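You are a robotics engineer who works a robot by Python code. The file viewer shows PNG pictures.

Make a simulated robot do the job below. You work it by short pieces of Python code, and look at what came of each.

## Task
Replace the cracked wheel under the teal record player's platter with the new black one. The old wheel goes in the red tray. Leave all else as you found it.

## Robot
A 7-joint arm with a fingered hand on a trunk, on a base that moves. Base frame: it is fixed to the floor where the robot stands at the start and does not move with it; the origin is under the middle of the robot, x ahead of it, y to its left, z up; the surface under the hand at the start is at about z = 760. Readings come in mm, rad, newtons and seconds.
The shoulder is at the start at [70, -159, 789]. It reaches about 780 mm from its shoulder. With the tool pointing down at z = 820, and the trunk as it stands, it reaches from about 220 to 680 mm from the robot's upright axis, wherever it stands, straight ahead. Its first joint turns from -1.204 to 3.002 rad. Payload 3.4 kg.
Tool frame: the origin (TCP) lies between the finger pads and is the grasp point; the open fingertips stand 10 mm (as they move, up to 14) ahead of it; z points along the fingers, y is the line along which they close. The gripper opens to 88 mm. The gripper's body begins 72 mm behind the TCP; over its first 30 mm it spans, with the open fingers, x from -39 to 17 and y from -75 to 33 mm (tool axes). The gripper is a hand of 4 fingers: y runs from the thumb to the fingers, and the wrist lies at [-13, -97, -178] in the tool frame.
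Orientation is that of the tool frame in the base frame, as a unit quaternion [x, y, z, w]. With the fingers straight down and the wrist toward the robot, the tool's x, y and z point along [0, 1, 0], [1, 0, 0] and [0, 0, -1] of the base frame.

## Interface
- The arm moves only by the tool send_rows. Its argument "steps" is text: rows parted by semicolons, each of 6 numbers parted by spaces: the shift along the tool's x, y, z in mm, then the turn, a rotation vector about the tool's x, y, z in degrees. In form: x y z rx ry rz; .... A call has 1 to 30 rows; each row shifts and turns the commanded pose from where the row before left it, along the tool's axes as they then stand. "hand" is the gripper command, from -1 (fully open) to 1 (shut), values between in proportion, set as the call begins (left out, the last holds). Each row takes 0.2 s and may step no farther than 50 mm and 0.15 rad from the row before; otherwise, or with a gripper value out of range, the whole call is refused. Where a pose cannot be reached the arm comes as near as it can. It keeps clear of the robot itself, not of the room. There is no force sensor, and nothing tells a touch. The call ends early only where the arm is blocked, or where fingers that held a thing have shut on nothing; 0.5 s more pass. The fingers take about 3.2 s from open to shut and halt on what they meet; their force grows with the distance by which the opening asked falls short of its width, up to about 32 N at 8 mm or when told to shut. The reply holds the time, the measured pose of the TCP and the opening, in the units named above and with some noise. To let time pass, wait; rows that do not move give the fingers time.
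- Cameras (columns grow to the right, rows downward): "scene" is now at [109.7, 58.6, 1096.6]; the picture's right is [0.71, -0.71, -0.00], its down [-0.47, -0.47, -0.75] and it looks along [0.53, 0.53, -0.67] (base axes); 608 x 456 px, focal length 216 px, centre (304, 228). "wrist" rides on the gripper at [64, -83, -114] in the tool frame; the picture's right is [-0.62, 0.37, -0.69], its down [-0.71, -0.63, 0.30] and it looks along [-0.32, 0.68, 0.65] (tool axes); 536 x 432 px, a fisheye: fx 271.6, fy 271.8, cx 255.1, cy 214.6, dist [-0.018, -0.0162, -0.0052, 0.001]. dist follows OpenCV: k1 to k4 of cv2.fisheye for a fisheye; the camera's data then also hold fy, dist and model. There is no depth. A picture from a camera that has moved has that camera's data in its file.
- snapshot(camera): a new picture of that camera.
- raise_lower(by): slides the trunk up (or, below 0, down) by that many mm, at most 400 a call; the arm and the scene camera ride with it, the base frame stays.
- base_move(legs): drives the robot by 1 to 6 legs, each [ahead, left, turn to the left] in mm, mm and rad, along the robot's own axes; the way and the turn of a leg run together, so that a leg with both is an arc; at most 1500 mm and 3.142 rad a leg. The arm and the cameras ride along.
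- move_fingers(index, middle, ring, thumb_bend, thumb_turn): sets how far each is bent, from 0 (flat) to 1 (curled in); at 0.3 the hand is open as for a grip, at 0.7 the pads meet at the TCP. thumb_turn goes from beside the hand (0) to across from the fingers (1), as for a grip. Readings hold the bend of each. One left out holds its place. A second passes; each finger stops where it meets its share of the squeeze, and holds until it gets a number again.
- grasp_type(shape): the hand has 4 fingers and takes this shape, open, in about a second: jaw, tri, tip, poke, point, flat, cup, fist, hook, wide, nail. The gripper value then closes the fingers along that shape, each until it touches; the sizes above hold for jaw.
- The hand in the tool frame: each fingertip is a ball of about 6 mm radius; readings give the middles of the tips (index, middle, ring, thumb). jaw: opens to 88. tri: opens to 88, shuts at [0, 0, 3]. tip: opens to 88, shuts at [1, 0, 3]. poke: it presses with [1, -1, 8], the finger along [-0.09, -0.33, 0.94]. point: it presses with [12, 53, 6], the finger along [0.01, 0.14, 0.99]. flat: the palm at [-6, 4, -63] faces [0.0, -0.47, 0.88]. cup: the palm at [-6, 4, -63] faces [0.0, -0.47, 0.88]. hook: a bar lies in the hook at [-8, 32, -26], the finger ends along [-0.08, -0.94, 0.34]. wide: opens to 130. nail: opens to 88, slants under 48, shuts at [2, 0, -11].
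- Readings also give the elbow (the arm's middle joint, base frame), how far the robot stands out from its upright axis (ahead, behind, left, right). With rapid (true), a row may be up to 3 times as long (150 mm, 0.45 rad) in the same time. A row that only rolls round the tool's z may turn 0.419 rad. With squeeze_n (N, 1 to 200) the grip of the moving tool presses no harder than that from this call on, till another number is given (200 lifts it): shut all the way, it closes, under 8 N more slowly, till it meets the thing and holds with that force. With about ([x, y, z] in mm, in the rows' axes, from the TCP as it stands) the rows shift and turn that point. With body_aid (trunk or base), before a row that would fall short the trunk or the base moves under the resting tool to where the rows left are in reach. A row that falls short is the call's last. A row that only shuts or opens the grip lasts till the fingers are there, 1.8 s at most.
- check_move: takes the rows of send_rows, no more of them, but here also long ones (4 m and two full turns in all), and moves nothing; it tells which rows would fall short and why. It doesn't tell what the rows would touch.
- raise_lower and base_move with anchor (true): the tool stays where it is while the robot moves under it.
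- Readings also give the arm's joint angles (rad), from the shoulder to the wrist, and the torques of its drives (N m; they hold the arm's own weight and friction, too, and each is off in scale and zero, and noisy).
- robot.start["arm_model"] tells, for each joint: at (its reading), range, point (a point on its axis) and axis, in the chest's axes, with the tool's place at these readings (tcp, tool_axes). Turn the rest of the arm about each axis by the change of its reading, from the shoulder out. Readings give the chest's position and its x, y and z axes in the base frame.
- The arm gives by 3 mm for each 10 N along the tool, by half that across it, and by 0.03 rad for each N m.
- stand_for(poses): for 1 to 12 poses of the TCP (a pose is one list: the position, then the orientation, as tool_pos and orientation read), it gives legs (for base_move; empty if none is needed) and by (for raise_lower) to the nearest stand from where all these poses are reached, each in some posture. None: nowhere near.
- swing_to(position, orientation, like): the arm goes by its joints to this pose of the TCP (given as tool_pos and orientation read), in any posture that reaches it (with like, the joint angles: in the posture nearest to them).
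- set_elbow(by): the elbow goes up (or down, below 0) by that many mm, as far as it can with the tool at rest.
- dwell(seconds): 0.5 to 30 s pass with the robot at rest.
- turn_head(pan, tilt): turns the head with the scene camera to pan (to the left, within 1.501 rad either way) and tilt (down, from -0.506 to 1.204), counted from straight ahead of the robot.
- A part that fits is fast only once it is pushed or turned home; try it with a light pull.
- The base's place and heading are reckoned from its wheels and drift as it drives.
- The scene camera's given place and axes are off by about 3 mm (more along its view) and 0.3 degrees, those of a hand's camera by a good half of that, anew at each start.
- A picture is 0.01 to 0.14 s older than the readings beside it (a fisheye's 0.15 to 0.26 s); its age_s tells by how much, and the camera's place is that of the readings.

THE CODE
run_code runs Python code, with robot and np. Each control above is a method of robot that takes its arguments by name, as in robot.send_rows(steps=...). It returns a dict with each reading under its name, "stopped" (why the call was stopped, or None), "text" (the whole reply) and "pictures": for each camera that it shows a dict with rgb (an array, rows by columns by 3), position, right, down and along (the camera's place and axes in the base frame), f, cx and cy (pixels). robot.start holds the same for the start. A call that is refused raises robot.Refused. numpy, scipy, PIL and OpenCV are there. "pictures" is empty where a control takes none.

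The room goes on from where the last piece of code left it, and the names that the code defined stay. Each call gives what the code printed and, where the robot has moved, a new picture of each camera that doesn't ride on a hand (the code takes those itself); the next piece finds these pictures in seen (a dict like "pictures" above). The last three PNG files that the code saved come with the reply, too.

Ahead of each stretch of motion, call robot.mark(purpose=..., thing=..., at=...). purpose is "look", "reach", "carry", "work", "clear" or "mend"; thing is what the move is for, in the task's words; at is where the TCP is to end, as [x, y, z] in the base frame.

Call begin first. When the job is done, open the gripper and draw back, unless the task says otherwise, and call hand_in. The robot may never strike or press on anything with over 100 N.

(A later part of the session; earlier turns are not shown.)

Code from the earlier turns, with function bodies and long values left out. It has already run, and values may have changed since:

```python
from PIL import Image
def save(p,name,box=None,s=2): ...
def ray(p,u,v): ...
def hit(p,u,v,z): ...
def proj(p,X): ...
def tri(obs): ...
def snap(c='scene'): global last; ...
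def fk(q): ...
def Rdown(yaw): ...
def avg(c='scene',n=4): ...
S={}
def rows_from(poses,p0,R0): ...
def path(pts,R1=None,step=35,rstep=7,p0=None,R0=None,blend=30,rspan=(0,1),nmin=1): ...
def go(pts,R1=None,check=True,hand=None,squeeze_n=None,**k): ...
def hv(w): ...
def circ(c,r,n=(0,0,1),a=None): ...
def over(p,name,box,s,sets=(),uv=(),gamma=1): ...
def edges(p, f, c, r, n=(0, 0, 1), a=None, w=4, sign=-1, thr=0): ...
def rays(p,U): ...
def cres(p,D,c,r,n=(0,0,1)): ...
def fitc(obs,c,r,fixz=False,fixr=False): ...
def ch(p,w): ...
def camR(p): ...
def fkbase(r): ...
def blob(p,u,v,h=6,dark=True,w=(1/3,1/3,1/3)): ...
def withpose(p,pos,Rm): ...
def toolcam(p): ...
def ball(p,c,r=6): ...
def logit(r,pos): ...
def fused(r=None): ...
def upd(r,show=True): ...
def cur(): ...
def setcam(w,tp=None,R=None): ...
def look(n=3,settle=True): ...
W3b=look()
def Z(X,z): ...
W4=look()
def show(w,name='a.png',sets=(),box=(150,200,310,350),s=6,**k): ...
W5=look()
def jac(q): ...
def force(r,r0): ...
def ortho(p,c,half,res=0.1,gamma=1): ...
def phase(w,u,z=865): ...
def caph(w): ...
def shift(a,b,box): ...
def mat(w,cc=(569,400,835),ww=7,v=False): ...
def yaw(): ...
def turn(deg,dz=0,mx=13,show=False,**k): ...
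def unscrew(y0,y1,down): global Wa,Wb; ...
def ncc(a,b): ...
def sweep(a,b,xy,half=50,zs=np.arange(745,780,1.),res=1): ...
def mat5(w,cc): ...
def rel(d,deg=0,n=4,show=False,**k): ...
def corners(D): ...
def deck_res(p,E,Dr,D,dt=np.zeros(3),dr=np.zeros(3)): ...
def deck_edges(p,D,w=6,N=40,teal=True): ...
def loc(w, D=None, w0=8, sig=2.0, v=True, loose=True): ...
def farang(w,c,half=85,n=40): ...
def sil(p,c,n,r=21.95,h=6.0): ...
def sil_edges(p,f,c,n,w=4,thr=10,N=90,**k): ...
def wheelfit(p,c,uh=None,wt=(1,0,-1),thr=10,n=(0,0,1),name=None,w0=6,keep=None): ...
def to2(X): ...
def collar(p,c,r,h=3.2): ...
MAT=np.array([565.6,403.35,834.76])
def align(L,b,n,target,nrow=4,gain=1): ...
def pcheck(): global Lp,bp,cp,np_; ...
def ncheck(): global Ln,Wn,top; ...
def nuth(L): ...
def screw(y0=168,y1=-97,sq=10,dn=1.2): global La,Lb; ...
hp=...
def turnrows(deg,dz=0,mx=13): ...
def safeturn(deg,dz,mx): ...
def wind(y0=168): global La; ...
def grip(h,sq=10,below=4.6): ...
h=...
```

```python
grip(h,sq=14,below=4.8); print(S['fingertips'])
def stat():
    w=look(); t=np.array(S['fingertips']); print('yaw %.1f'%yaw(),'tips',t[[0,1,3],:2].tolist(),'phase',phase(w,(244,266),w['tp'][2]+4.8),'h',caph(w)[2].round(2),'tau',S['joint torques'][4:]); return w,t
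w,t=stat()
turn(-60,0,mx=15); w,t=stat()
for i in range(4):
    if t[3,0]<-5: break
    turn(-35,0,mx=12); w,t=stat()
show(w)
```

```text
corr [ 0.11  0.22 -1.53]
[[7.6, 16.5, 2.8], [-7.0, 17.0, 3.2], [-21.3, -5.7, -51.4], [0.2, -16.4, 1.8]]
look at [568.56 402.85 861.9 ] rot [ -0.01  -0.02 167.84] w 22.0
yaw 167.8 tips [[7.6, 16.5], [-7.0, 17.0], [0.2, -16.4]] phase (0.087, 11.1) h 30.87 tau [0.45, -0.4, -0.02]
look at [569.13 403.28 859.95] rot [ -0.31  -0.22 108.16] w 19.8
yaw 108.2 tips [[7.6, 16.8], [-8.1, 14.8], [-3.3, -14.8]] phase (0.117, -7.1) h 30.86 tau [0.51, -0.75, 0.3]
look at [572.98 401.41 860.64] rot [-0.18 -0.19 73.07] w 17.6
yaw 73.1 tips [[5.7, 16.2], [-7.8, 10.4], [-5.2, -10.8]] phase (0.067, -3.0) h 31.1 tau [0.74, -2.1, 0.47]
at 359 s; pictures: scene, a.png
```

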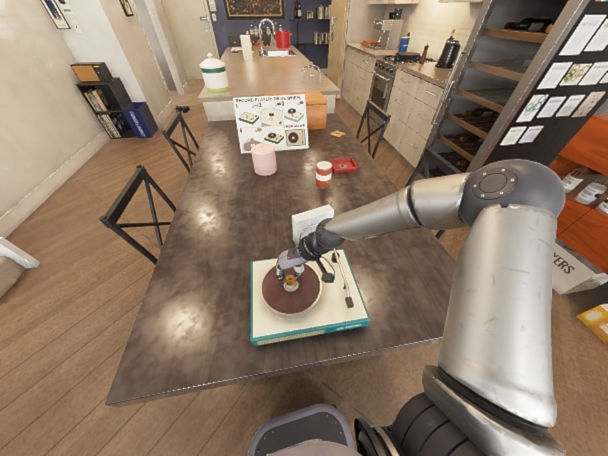

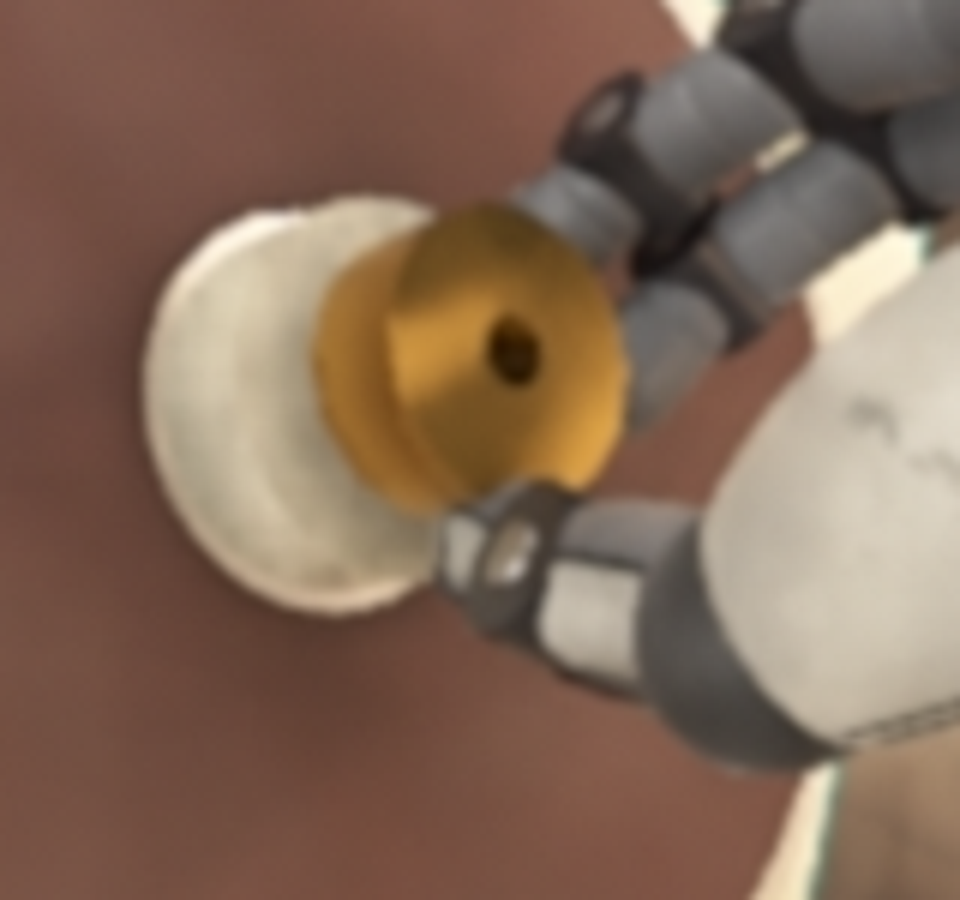

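```python
upd(robot.send_rows(steps='0 0 0 0 0 0',hand=hv(38)),False)
w=look(); La=loc(w); print(nuth(La),caph(La),phase(w,(244,266),w['tp'][2]+4.8)); show(La)
ph0=phase(La,(244,266),865.2); print(ph0)
L4=None
for ww in (W4,W5,W3b):
    m=mat(ww); u=blob(ww,*proj(ww,m+[0,0,30.5])[0],7); d=ray(ww,*u); o=ww['position']; t=((m-o)[:2]@d[:2])/(d[:2]@d[:2]); print('orig',o+t*d-m)
mat5(La,MAT); print(MAT)
```

```text
look at [569.   404.29 860.83] rot [ 0.11 -0.07 72.9 ] w 38.3
loc tp [568.24 404.24 860.04] dt [-0.77 -0.06 -0.8 ] dr [ 0.15  0.02 -0.03] res 0.09 [21  0 32 47]
[-0.07  0.1  29.94] [-0.45  0.64 30.68] (0.084, -9.4)
(0.082, -9.7)
orig [-0.04  0.12 30.54]
orig [-0.05  0.18 30.58]
orig [-0.01  0.04 30.8 ]
platter [565.35 402.16 835.04] rel tcp [ -2.89  -2.07 -24.99] lean deg [ 0.21 -0.08] res 0.09 58
[565.6  403.35 834.76]
at 362 s; pictures: scene, a.png
```

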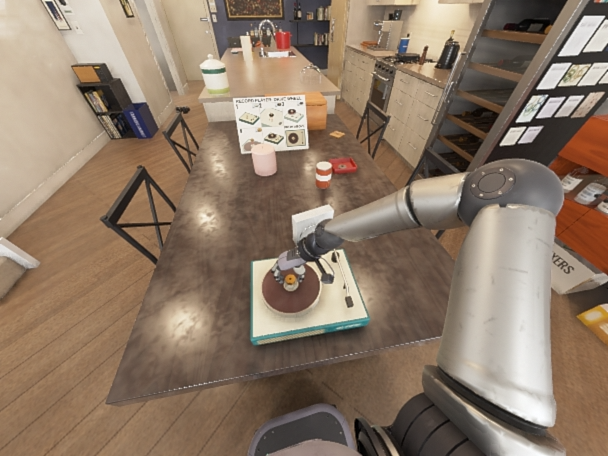

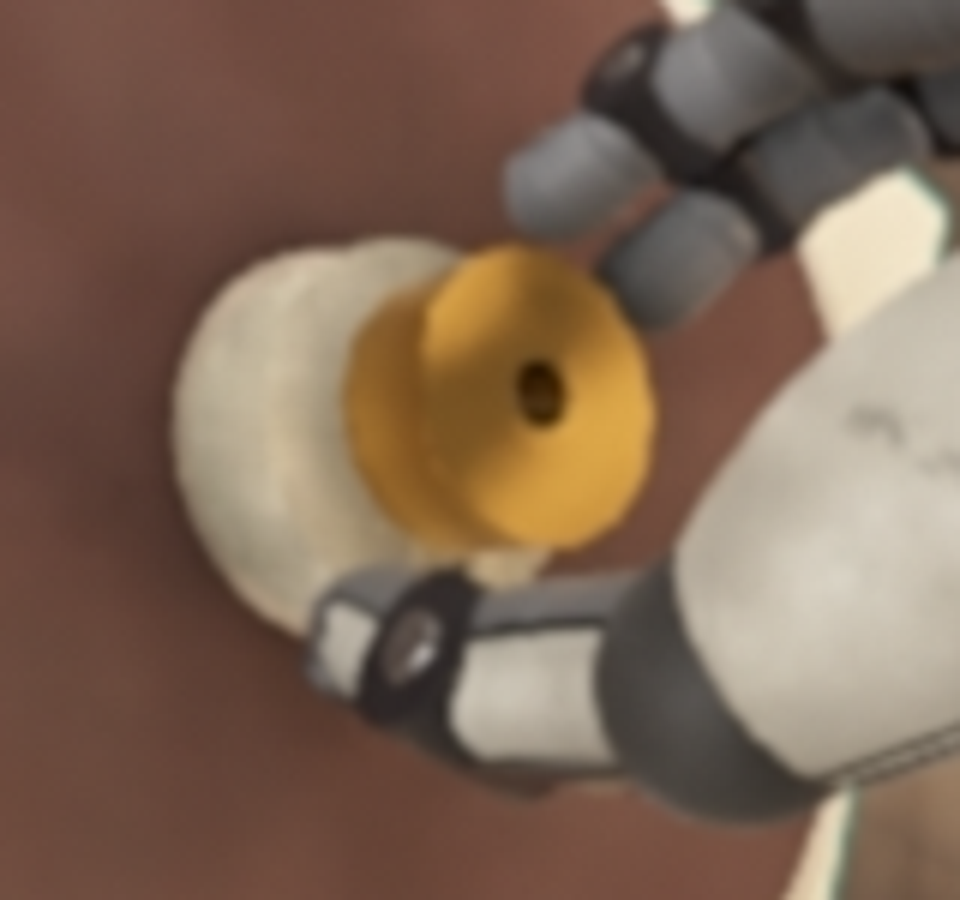

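```python
d=MAT+[0,0,30.5-4.8]-La['tp']+La['R'].apply([0.8,0,0]); print(d)
st=path([fused()+d],Rdown(yaw()),nmin=2)
upd(robot.send_rows(steps=st+'; 0 0 0 0 0 0'*4,hand=1,squeeze_n=16),False); F0=S; print(S['fingertips'])
turn(-32,0,mx=9); w,t=stat(); print(force(S,F0),blob(w,242,264,9)); show(w,'a.png')
upd(robot.send_rows(steps='0 0 0 0 0 0',hand=hv(42)),False)
w=look(); Lb=loc(w); print(nuth(Lb),caph(Lb),phase(Lb,(243,266),865.2),'before',ph0); show(Lb,'b.png')
ims=[ortho(x,hit(x,*blob(x,242,265,8),865.2),18,0.07) for x in (La,Lb)]; Image.fromarray(np.hstack(ims)).save('c.png')
```

```text
[-3.4  -0.65  0.43]
[[7.4, 16.1, 2.8], [-8.2, 15.8, 2.5], [-21.0, -5.6, -51.3], [-0.1, -17.1, 1.7]]
look at [561.85 406.02 861.23] rot [ 0.18 -0.09 41.41] w 19.1
yaw 41.5 tips [[6.5, 12.8], [-8.2, 16.7], [-2.6, -14.9]] phase (0.041, -9.2) h 30.55 tau [0.16, 1.17, 0.02]
[ 4.5  -7.28 -0.93  0.12 -0.01 -0.2 ] [247.17 269.75]
look at [565.11 402.12 861.84] rot [ 0.04 -0.15 41.02] w 42.2
loc tp [565.35 403.   860.98] dt [ 0.24  0.88 -0.85] dr [0.25 0.13 0.1 ] res 0.09 [28  0 40 60]
[ 0.03 -0.47 30.63] [-0.02  0.36 30.69] (0.075, -8.7) before (0.082, -9.7)
at 368 s; pictures: scene, a.png, b.png, c.png
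```

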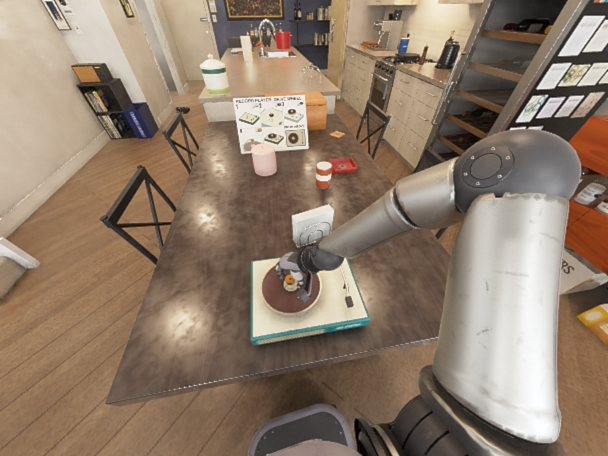

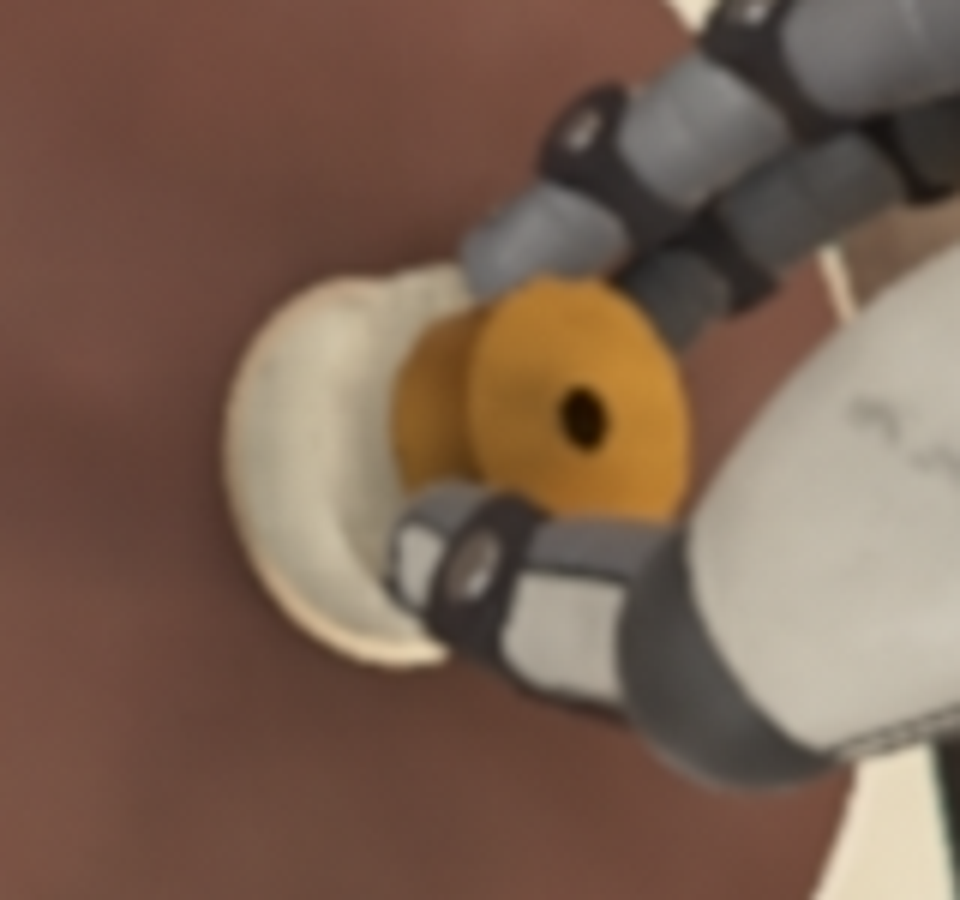

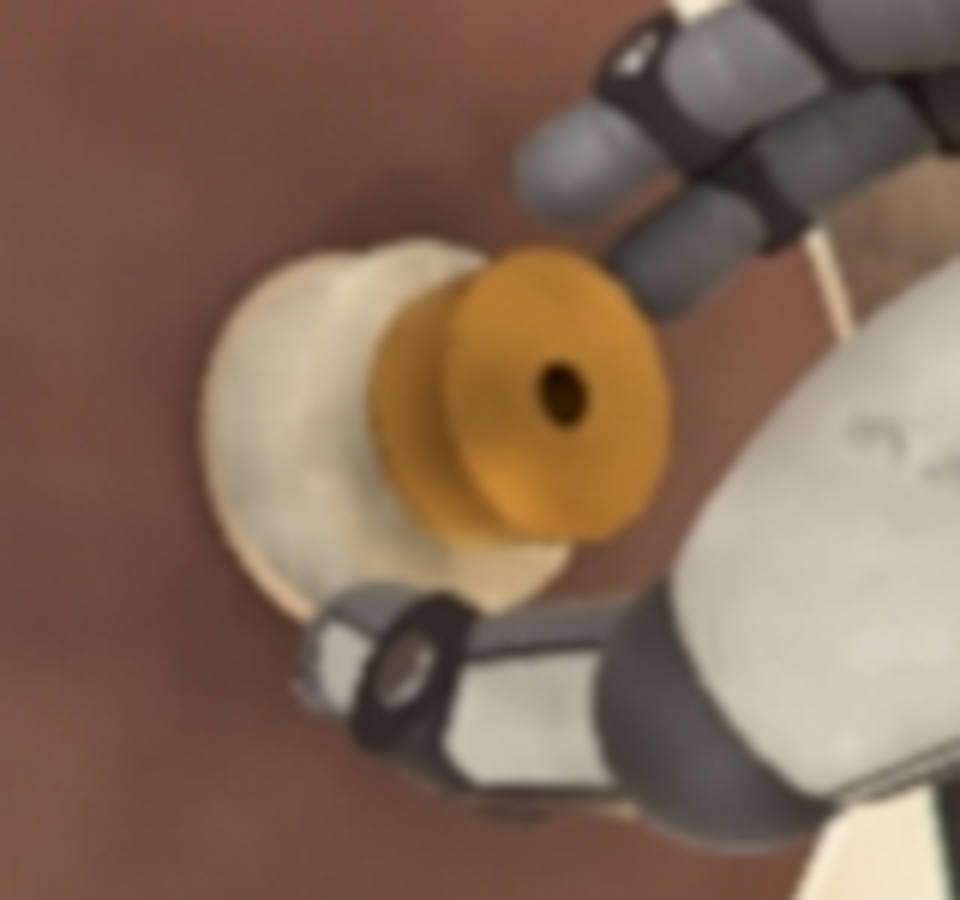

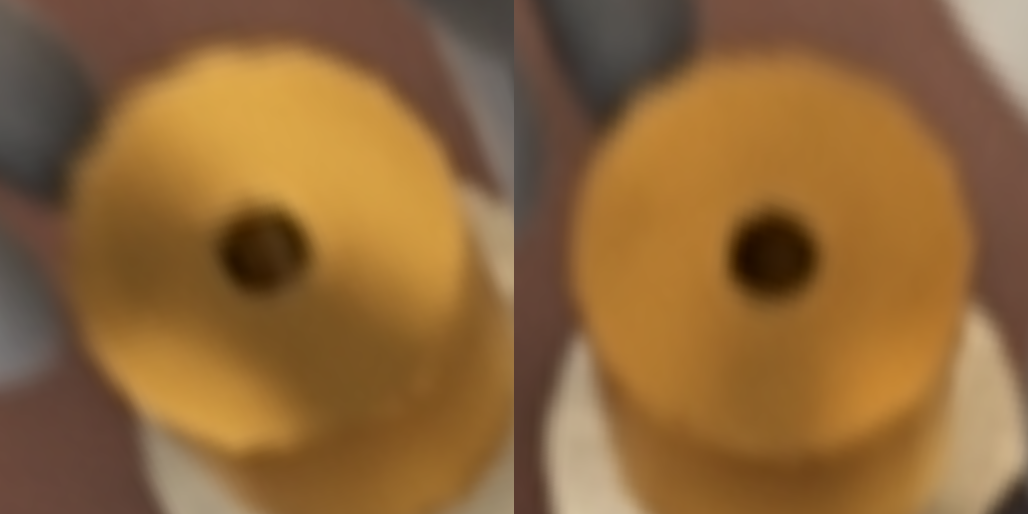

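```python
upd(robot.send_rows(steps='0 0 0.3 0 0 0; 0 0 0 0 0 0',hand=1,squeeze_n=10),False); F0=S
w1,t=stat(); print(blob(w1,243,265,9))
turn(-13,0,mx=9); w2,t=stat(); print(force(S,F0),blob(w2,243,265,9))
turn(-26,0,mx=9); w3,t=stat(); print(force(S,F0),blob(w3,243,265,9))
ims=[ortho(x,hit(x,*blob(x,243,265,9),x['tp'][2]+4.6),18,0.09) for x in (w1,w2,w3)]; Image.fromarray(np.hstack(ims)).save('c.png')
```

```text
look at [565.02 403.   862.13] rot [ 0.04 -0.16 41.08] w 22.7
yaw 41.1 tips [[7.2, 16.7], [-8.8, 17.8], [0.1, -15.8]] phase (0.088, -8.0) h 30.59 tau [0.04, 0.17, 0.04]
[243.97 266.13]
look at [564.44 402.44 861.32] rot [ 0.02 -0.03 28.14] w 21.5
yaw 28.2 tips [[8.6, 16.4], [-6.8, 17.1], [-0.9, -14.6]] phase (0.047, -7.1) h 30.59 tau [0.01, -0.14, 0.08]
[-2.04 -0.65  1.93  0.07  0.07  0.  ] [243.75 264.44]
look at [565.02 401.18 860.68] rot [-0.25 -0.12  2.26] w 21.7
yaw 2.3 tips [[7.7, 18.6], [-7.1, 16.0], [-3.9, -15.2]] phase (0.08, -7.4) h 30.09 tau [0.03, -0.46, 0.29]
[ 0.19  1.73 -2.55  0.34  0.09 -0.03] [241.52 263.31]
at 374 s; pictures: scene, c.png
```

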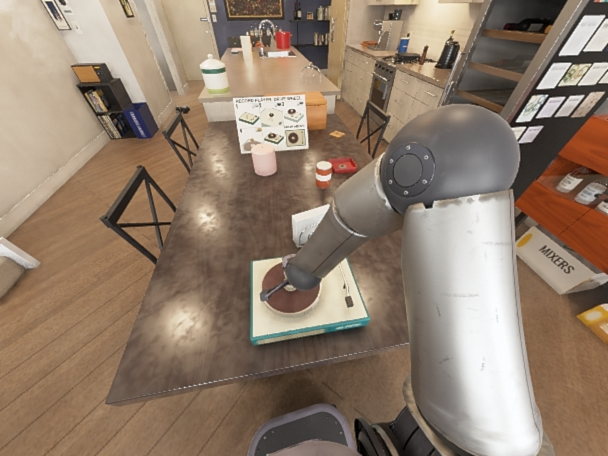

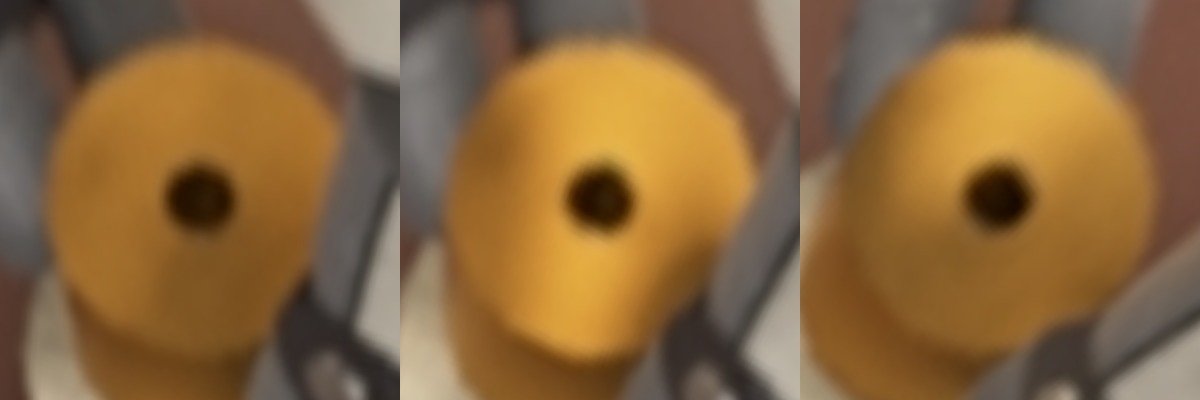

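```python
robot.mark(purpose='clear',thing="record player",at=[520,250,990])
upd(robot.send_rows(steps='0 0 0 0 0 0; 0 0 -0.3 0 0 0; 0 0 -0.5 0 0 0',hand=hv(50)),False); print(S['width'])
p=fused()
r=go([(p[0],p[1],940),(520,250,990)],Rdown(10),blend=40,hand=-1)
Pf=avg(); Wf=look(); save(Wf,'a.png')
over(Pf,'b.png',(235,235,385,355),7); over(Pf,'c.png',(225,85,385,205),7)
print(mat5(Wf,MAT))
```

```text
51.1
check: every row is in reach
fingertips at the last pose, as now bent (base frame): [[548.0, 264.0, 986.0], [551.0, 248.0, 987.0], [516.0, 229.0, 1037.0], [487.0, 245.0, 987.0]]
stop None | t 379.2 pos [516.4, 253.0, 990.9] rot [0.29, -0.35, 9.98] w 80.7 
  tips [[8.4, 48.6, 1.7], [-7.6, 50.1, 2.3], [-21.5, -6.1, -47.2], [-0.4, -50.5, 1.0]] bend [0.31, 0.3, 0.95, 0.34, 0.97] 
  q [2.55, 1.574, 0.925, 2.405, 1.403, 1.288, -2.428] tau [5.77, -5.9, 4.95, -1.28, -0.11, -0.38, -0.02]
  fused [516.36 252.88 990.95]
look at [516.49 252.76 990.91] rot [ 0.21 -0.39  9.97] w 80.7
platter [566.25 404.13 832.76] rel tcp [  49.76  151.37 -158.15] lean deg [-0.38 -0.11] res 0.06 72
(array([566.25, 404.13, 832.76]), array([-0.01, -0.  ,  1.  ]))
at 382 s; pictures: scene, a.png, b.png, c.png
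```

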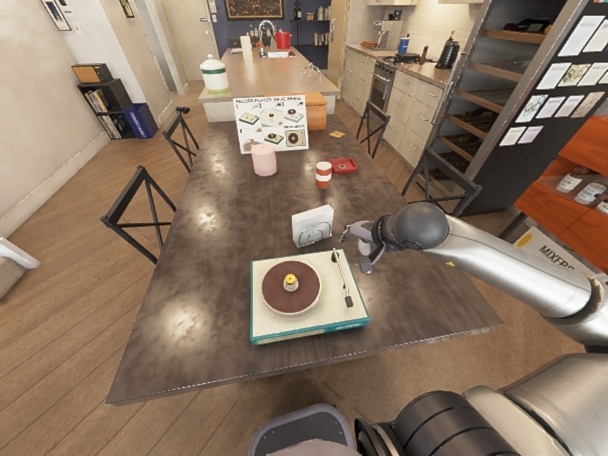

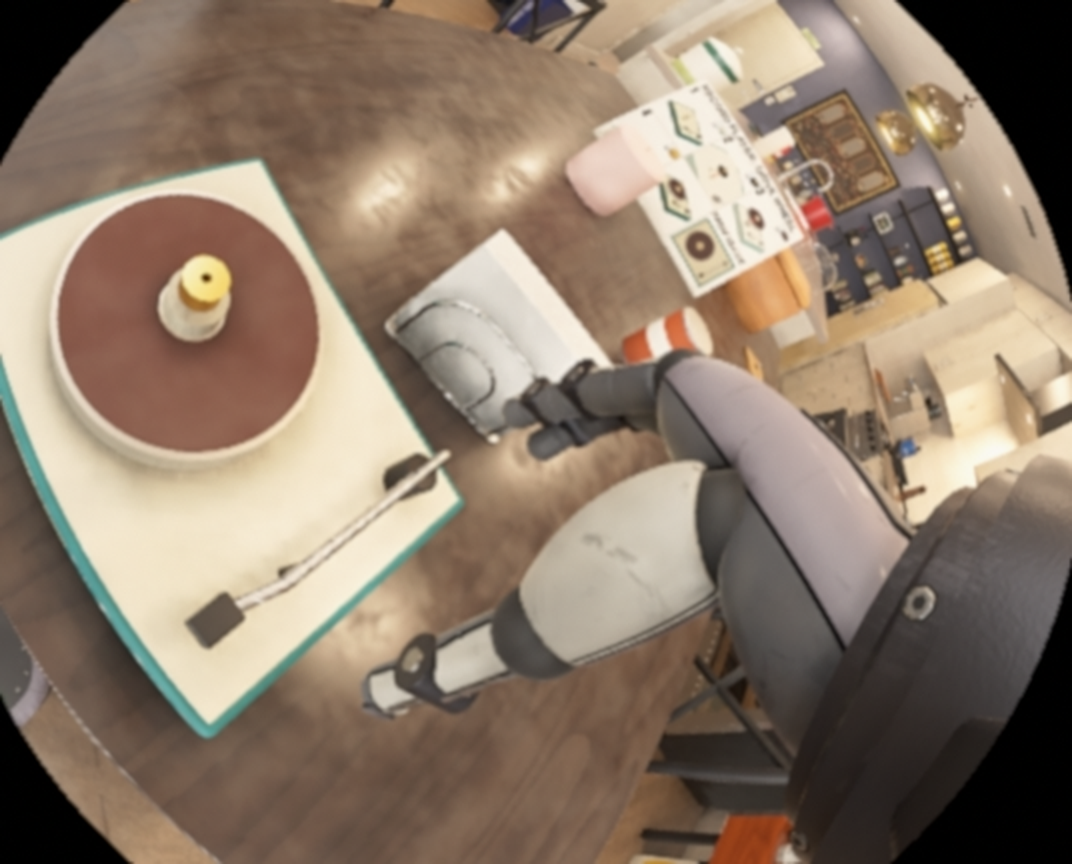

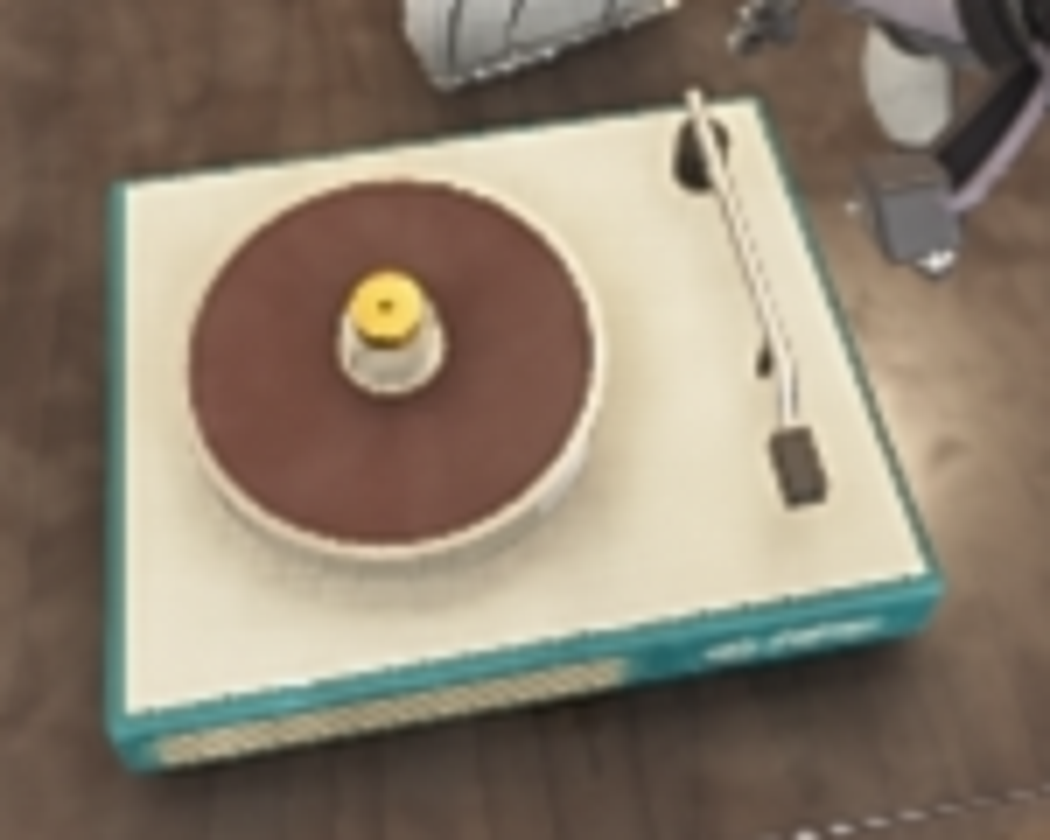

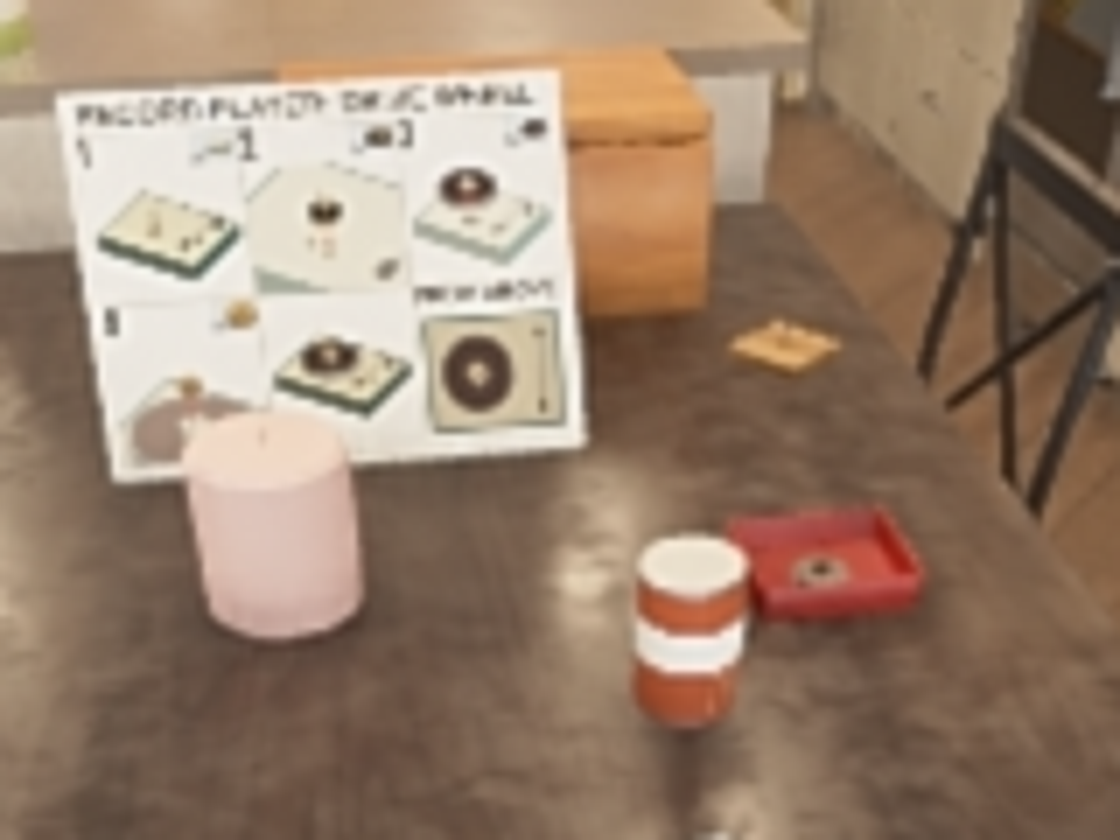

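Request:
hand_in()

```text
Handed in.
```

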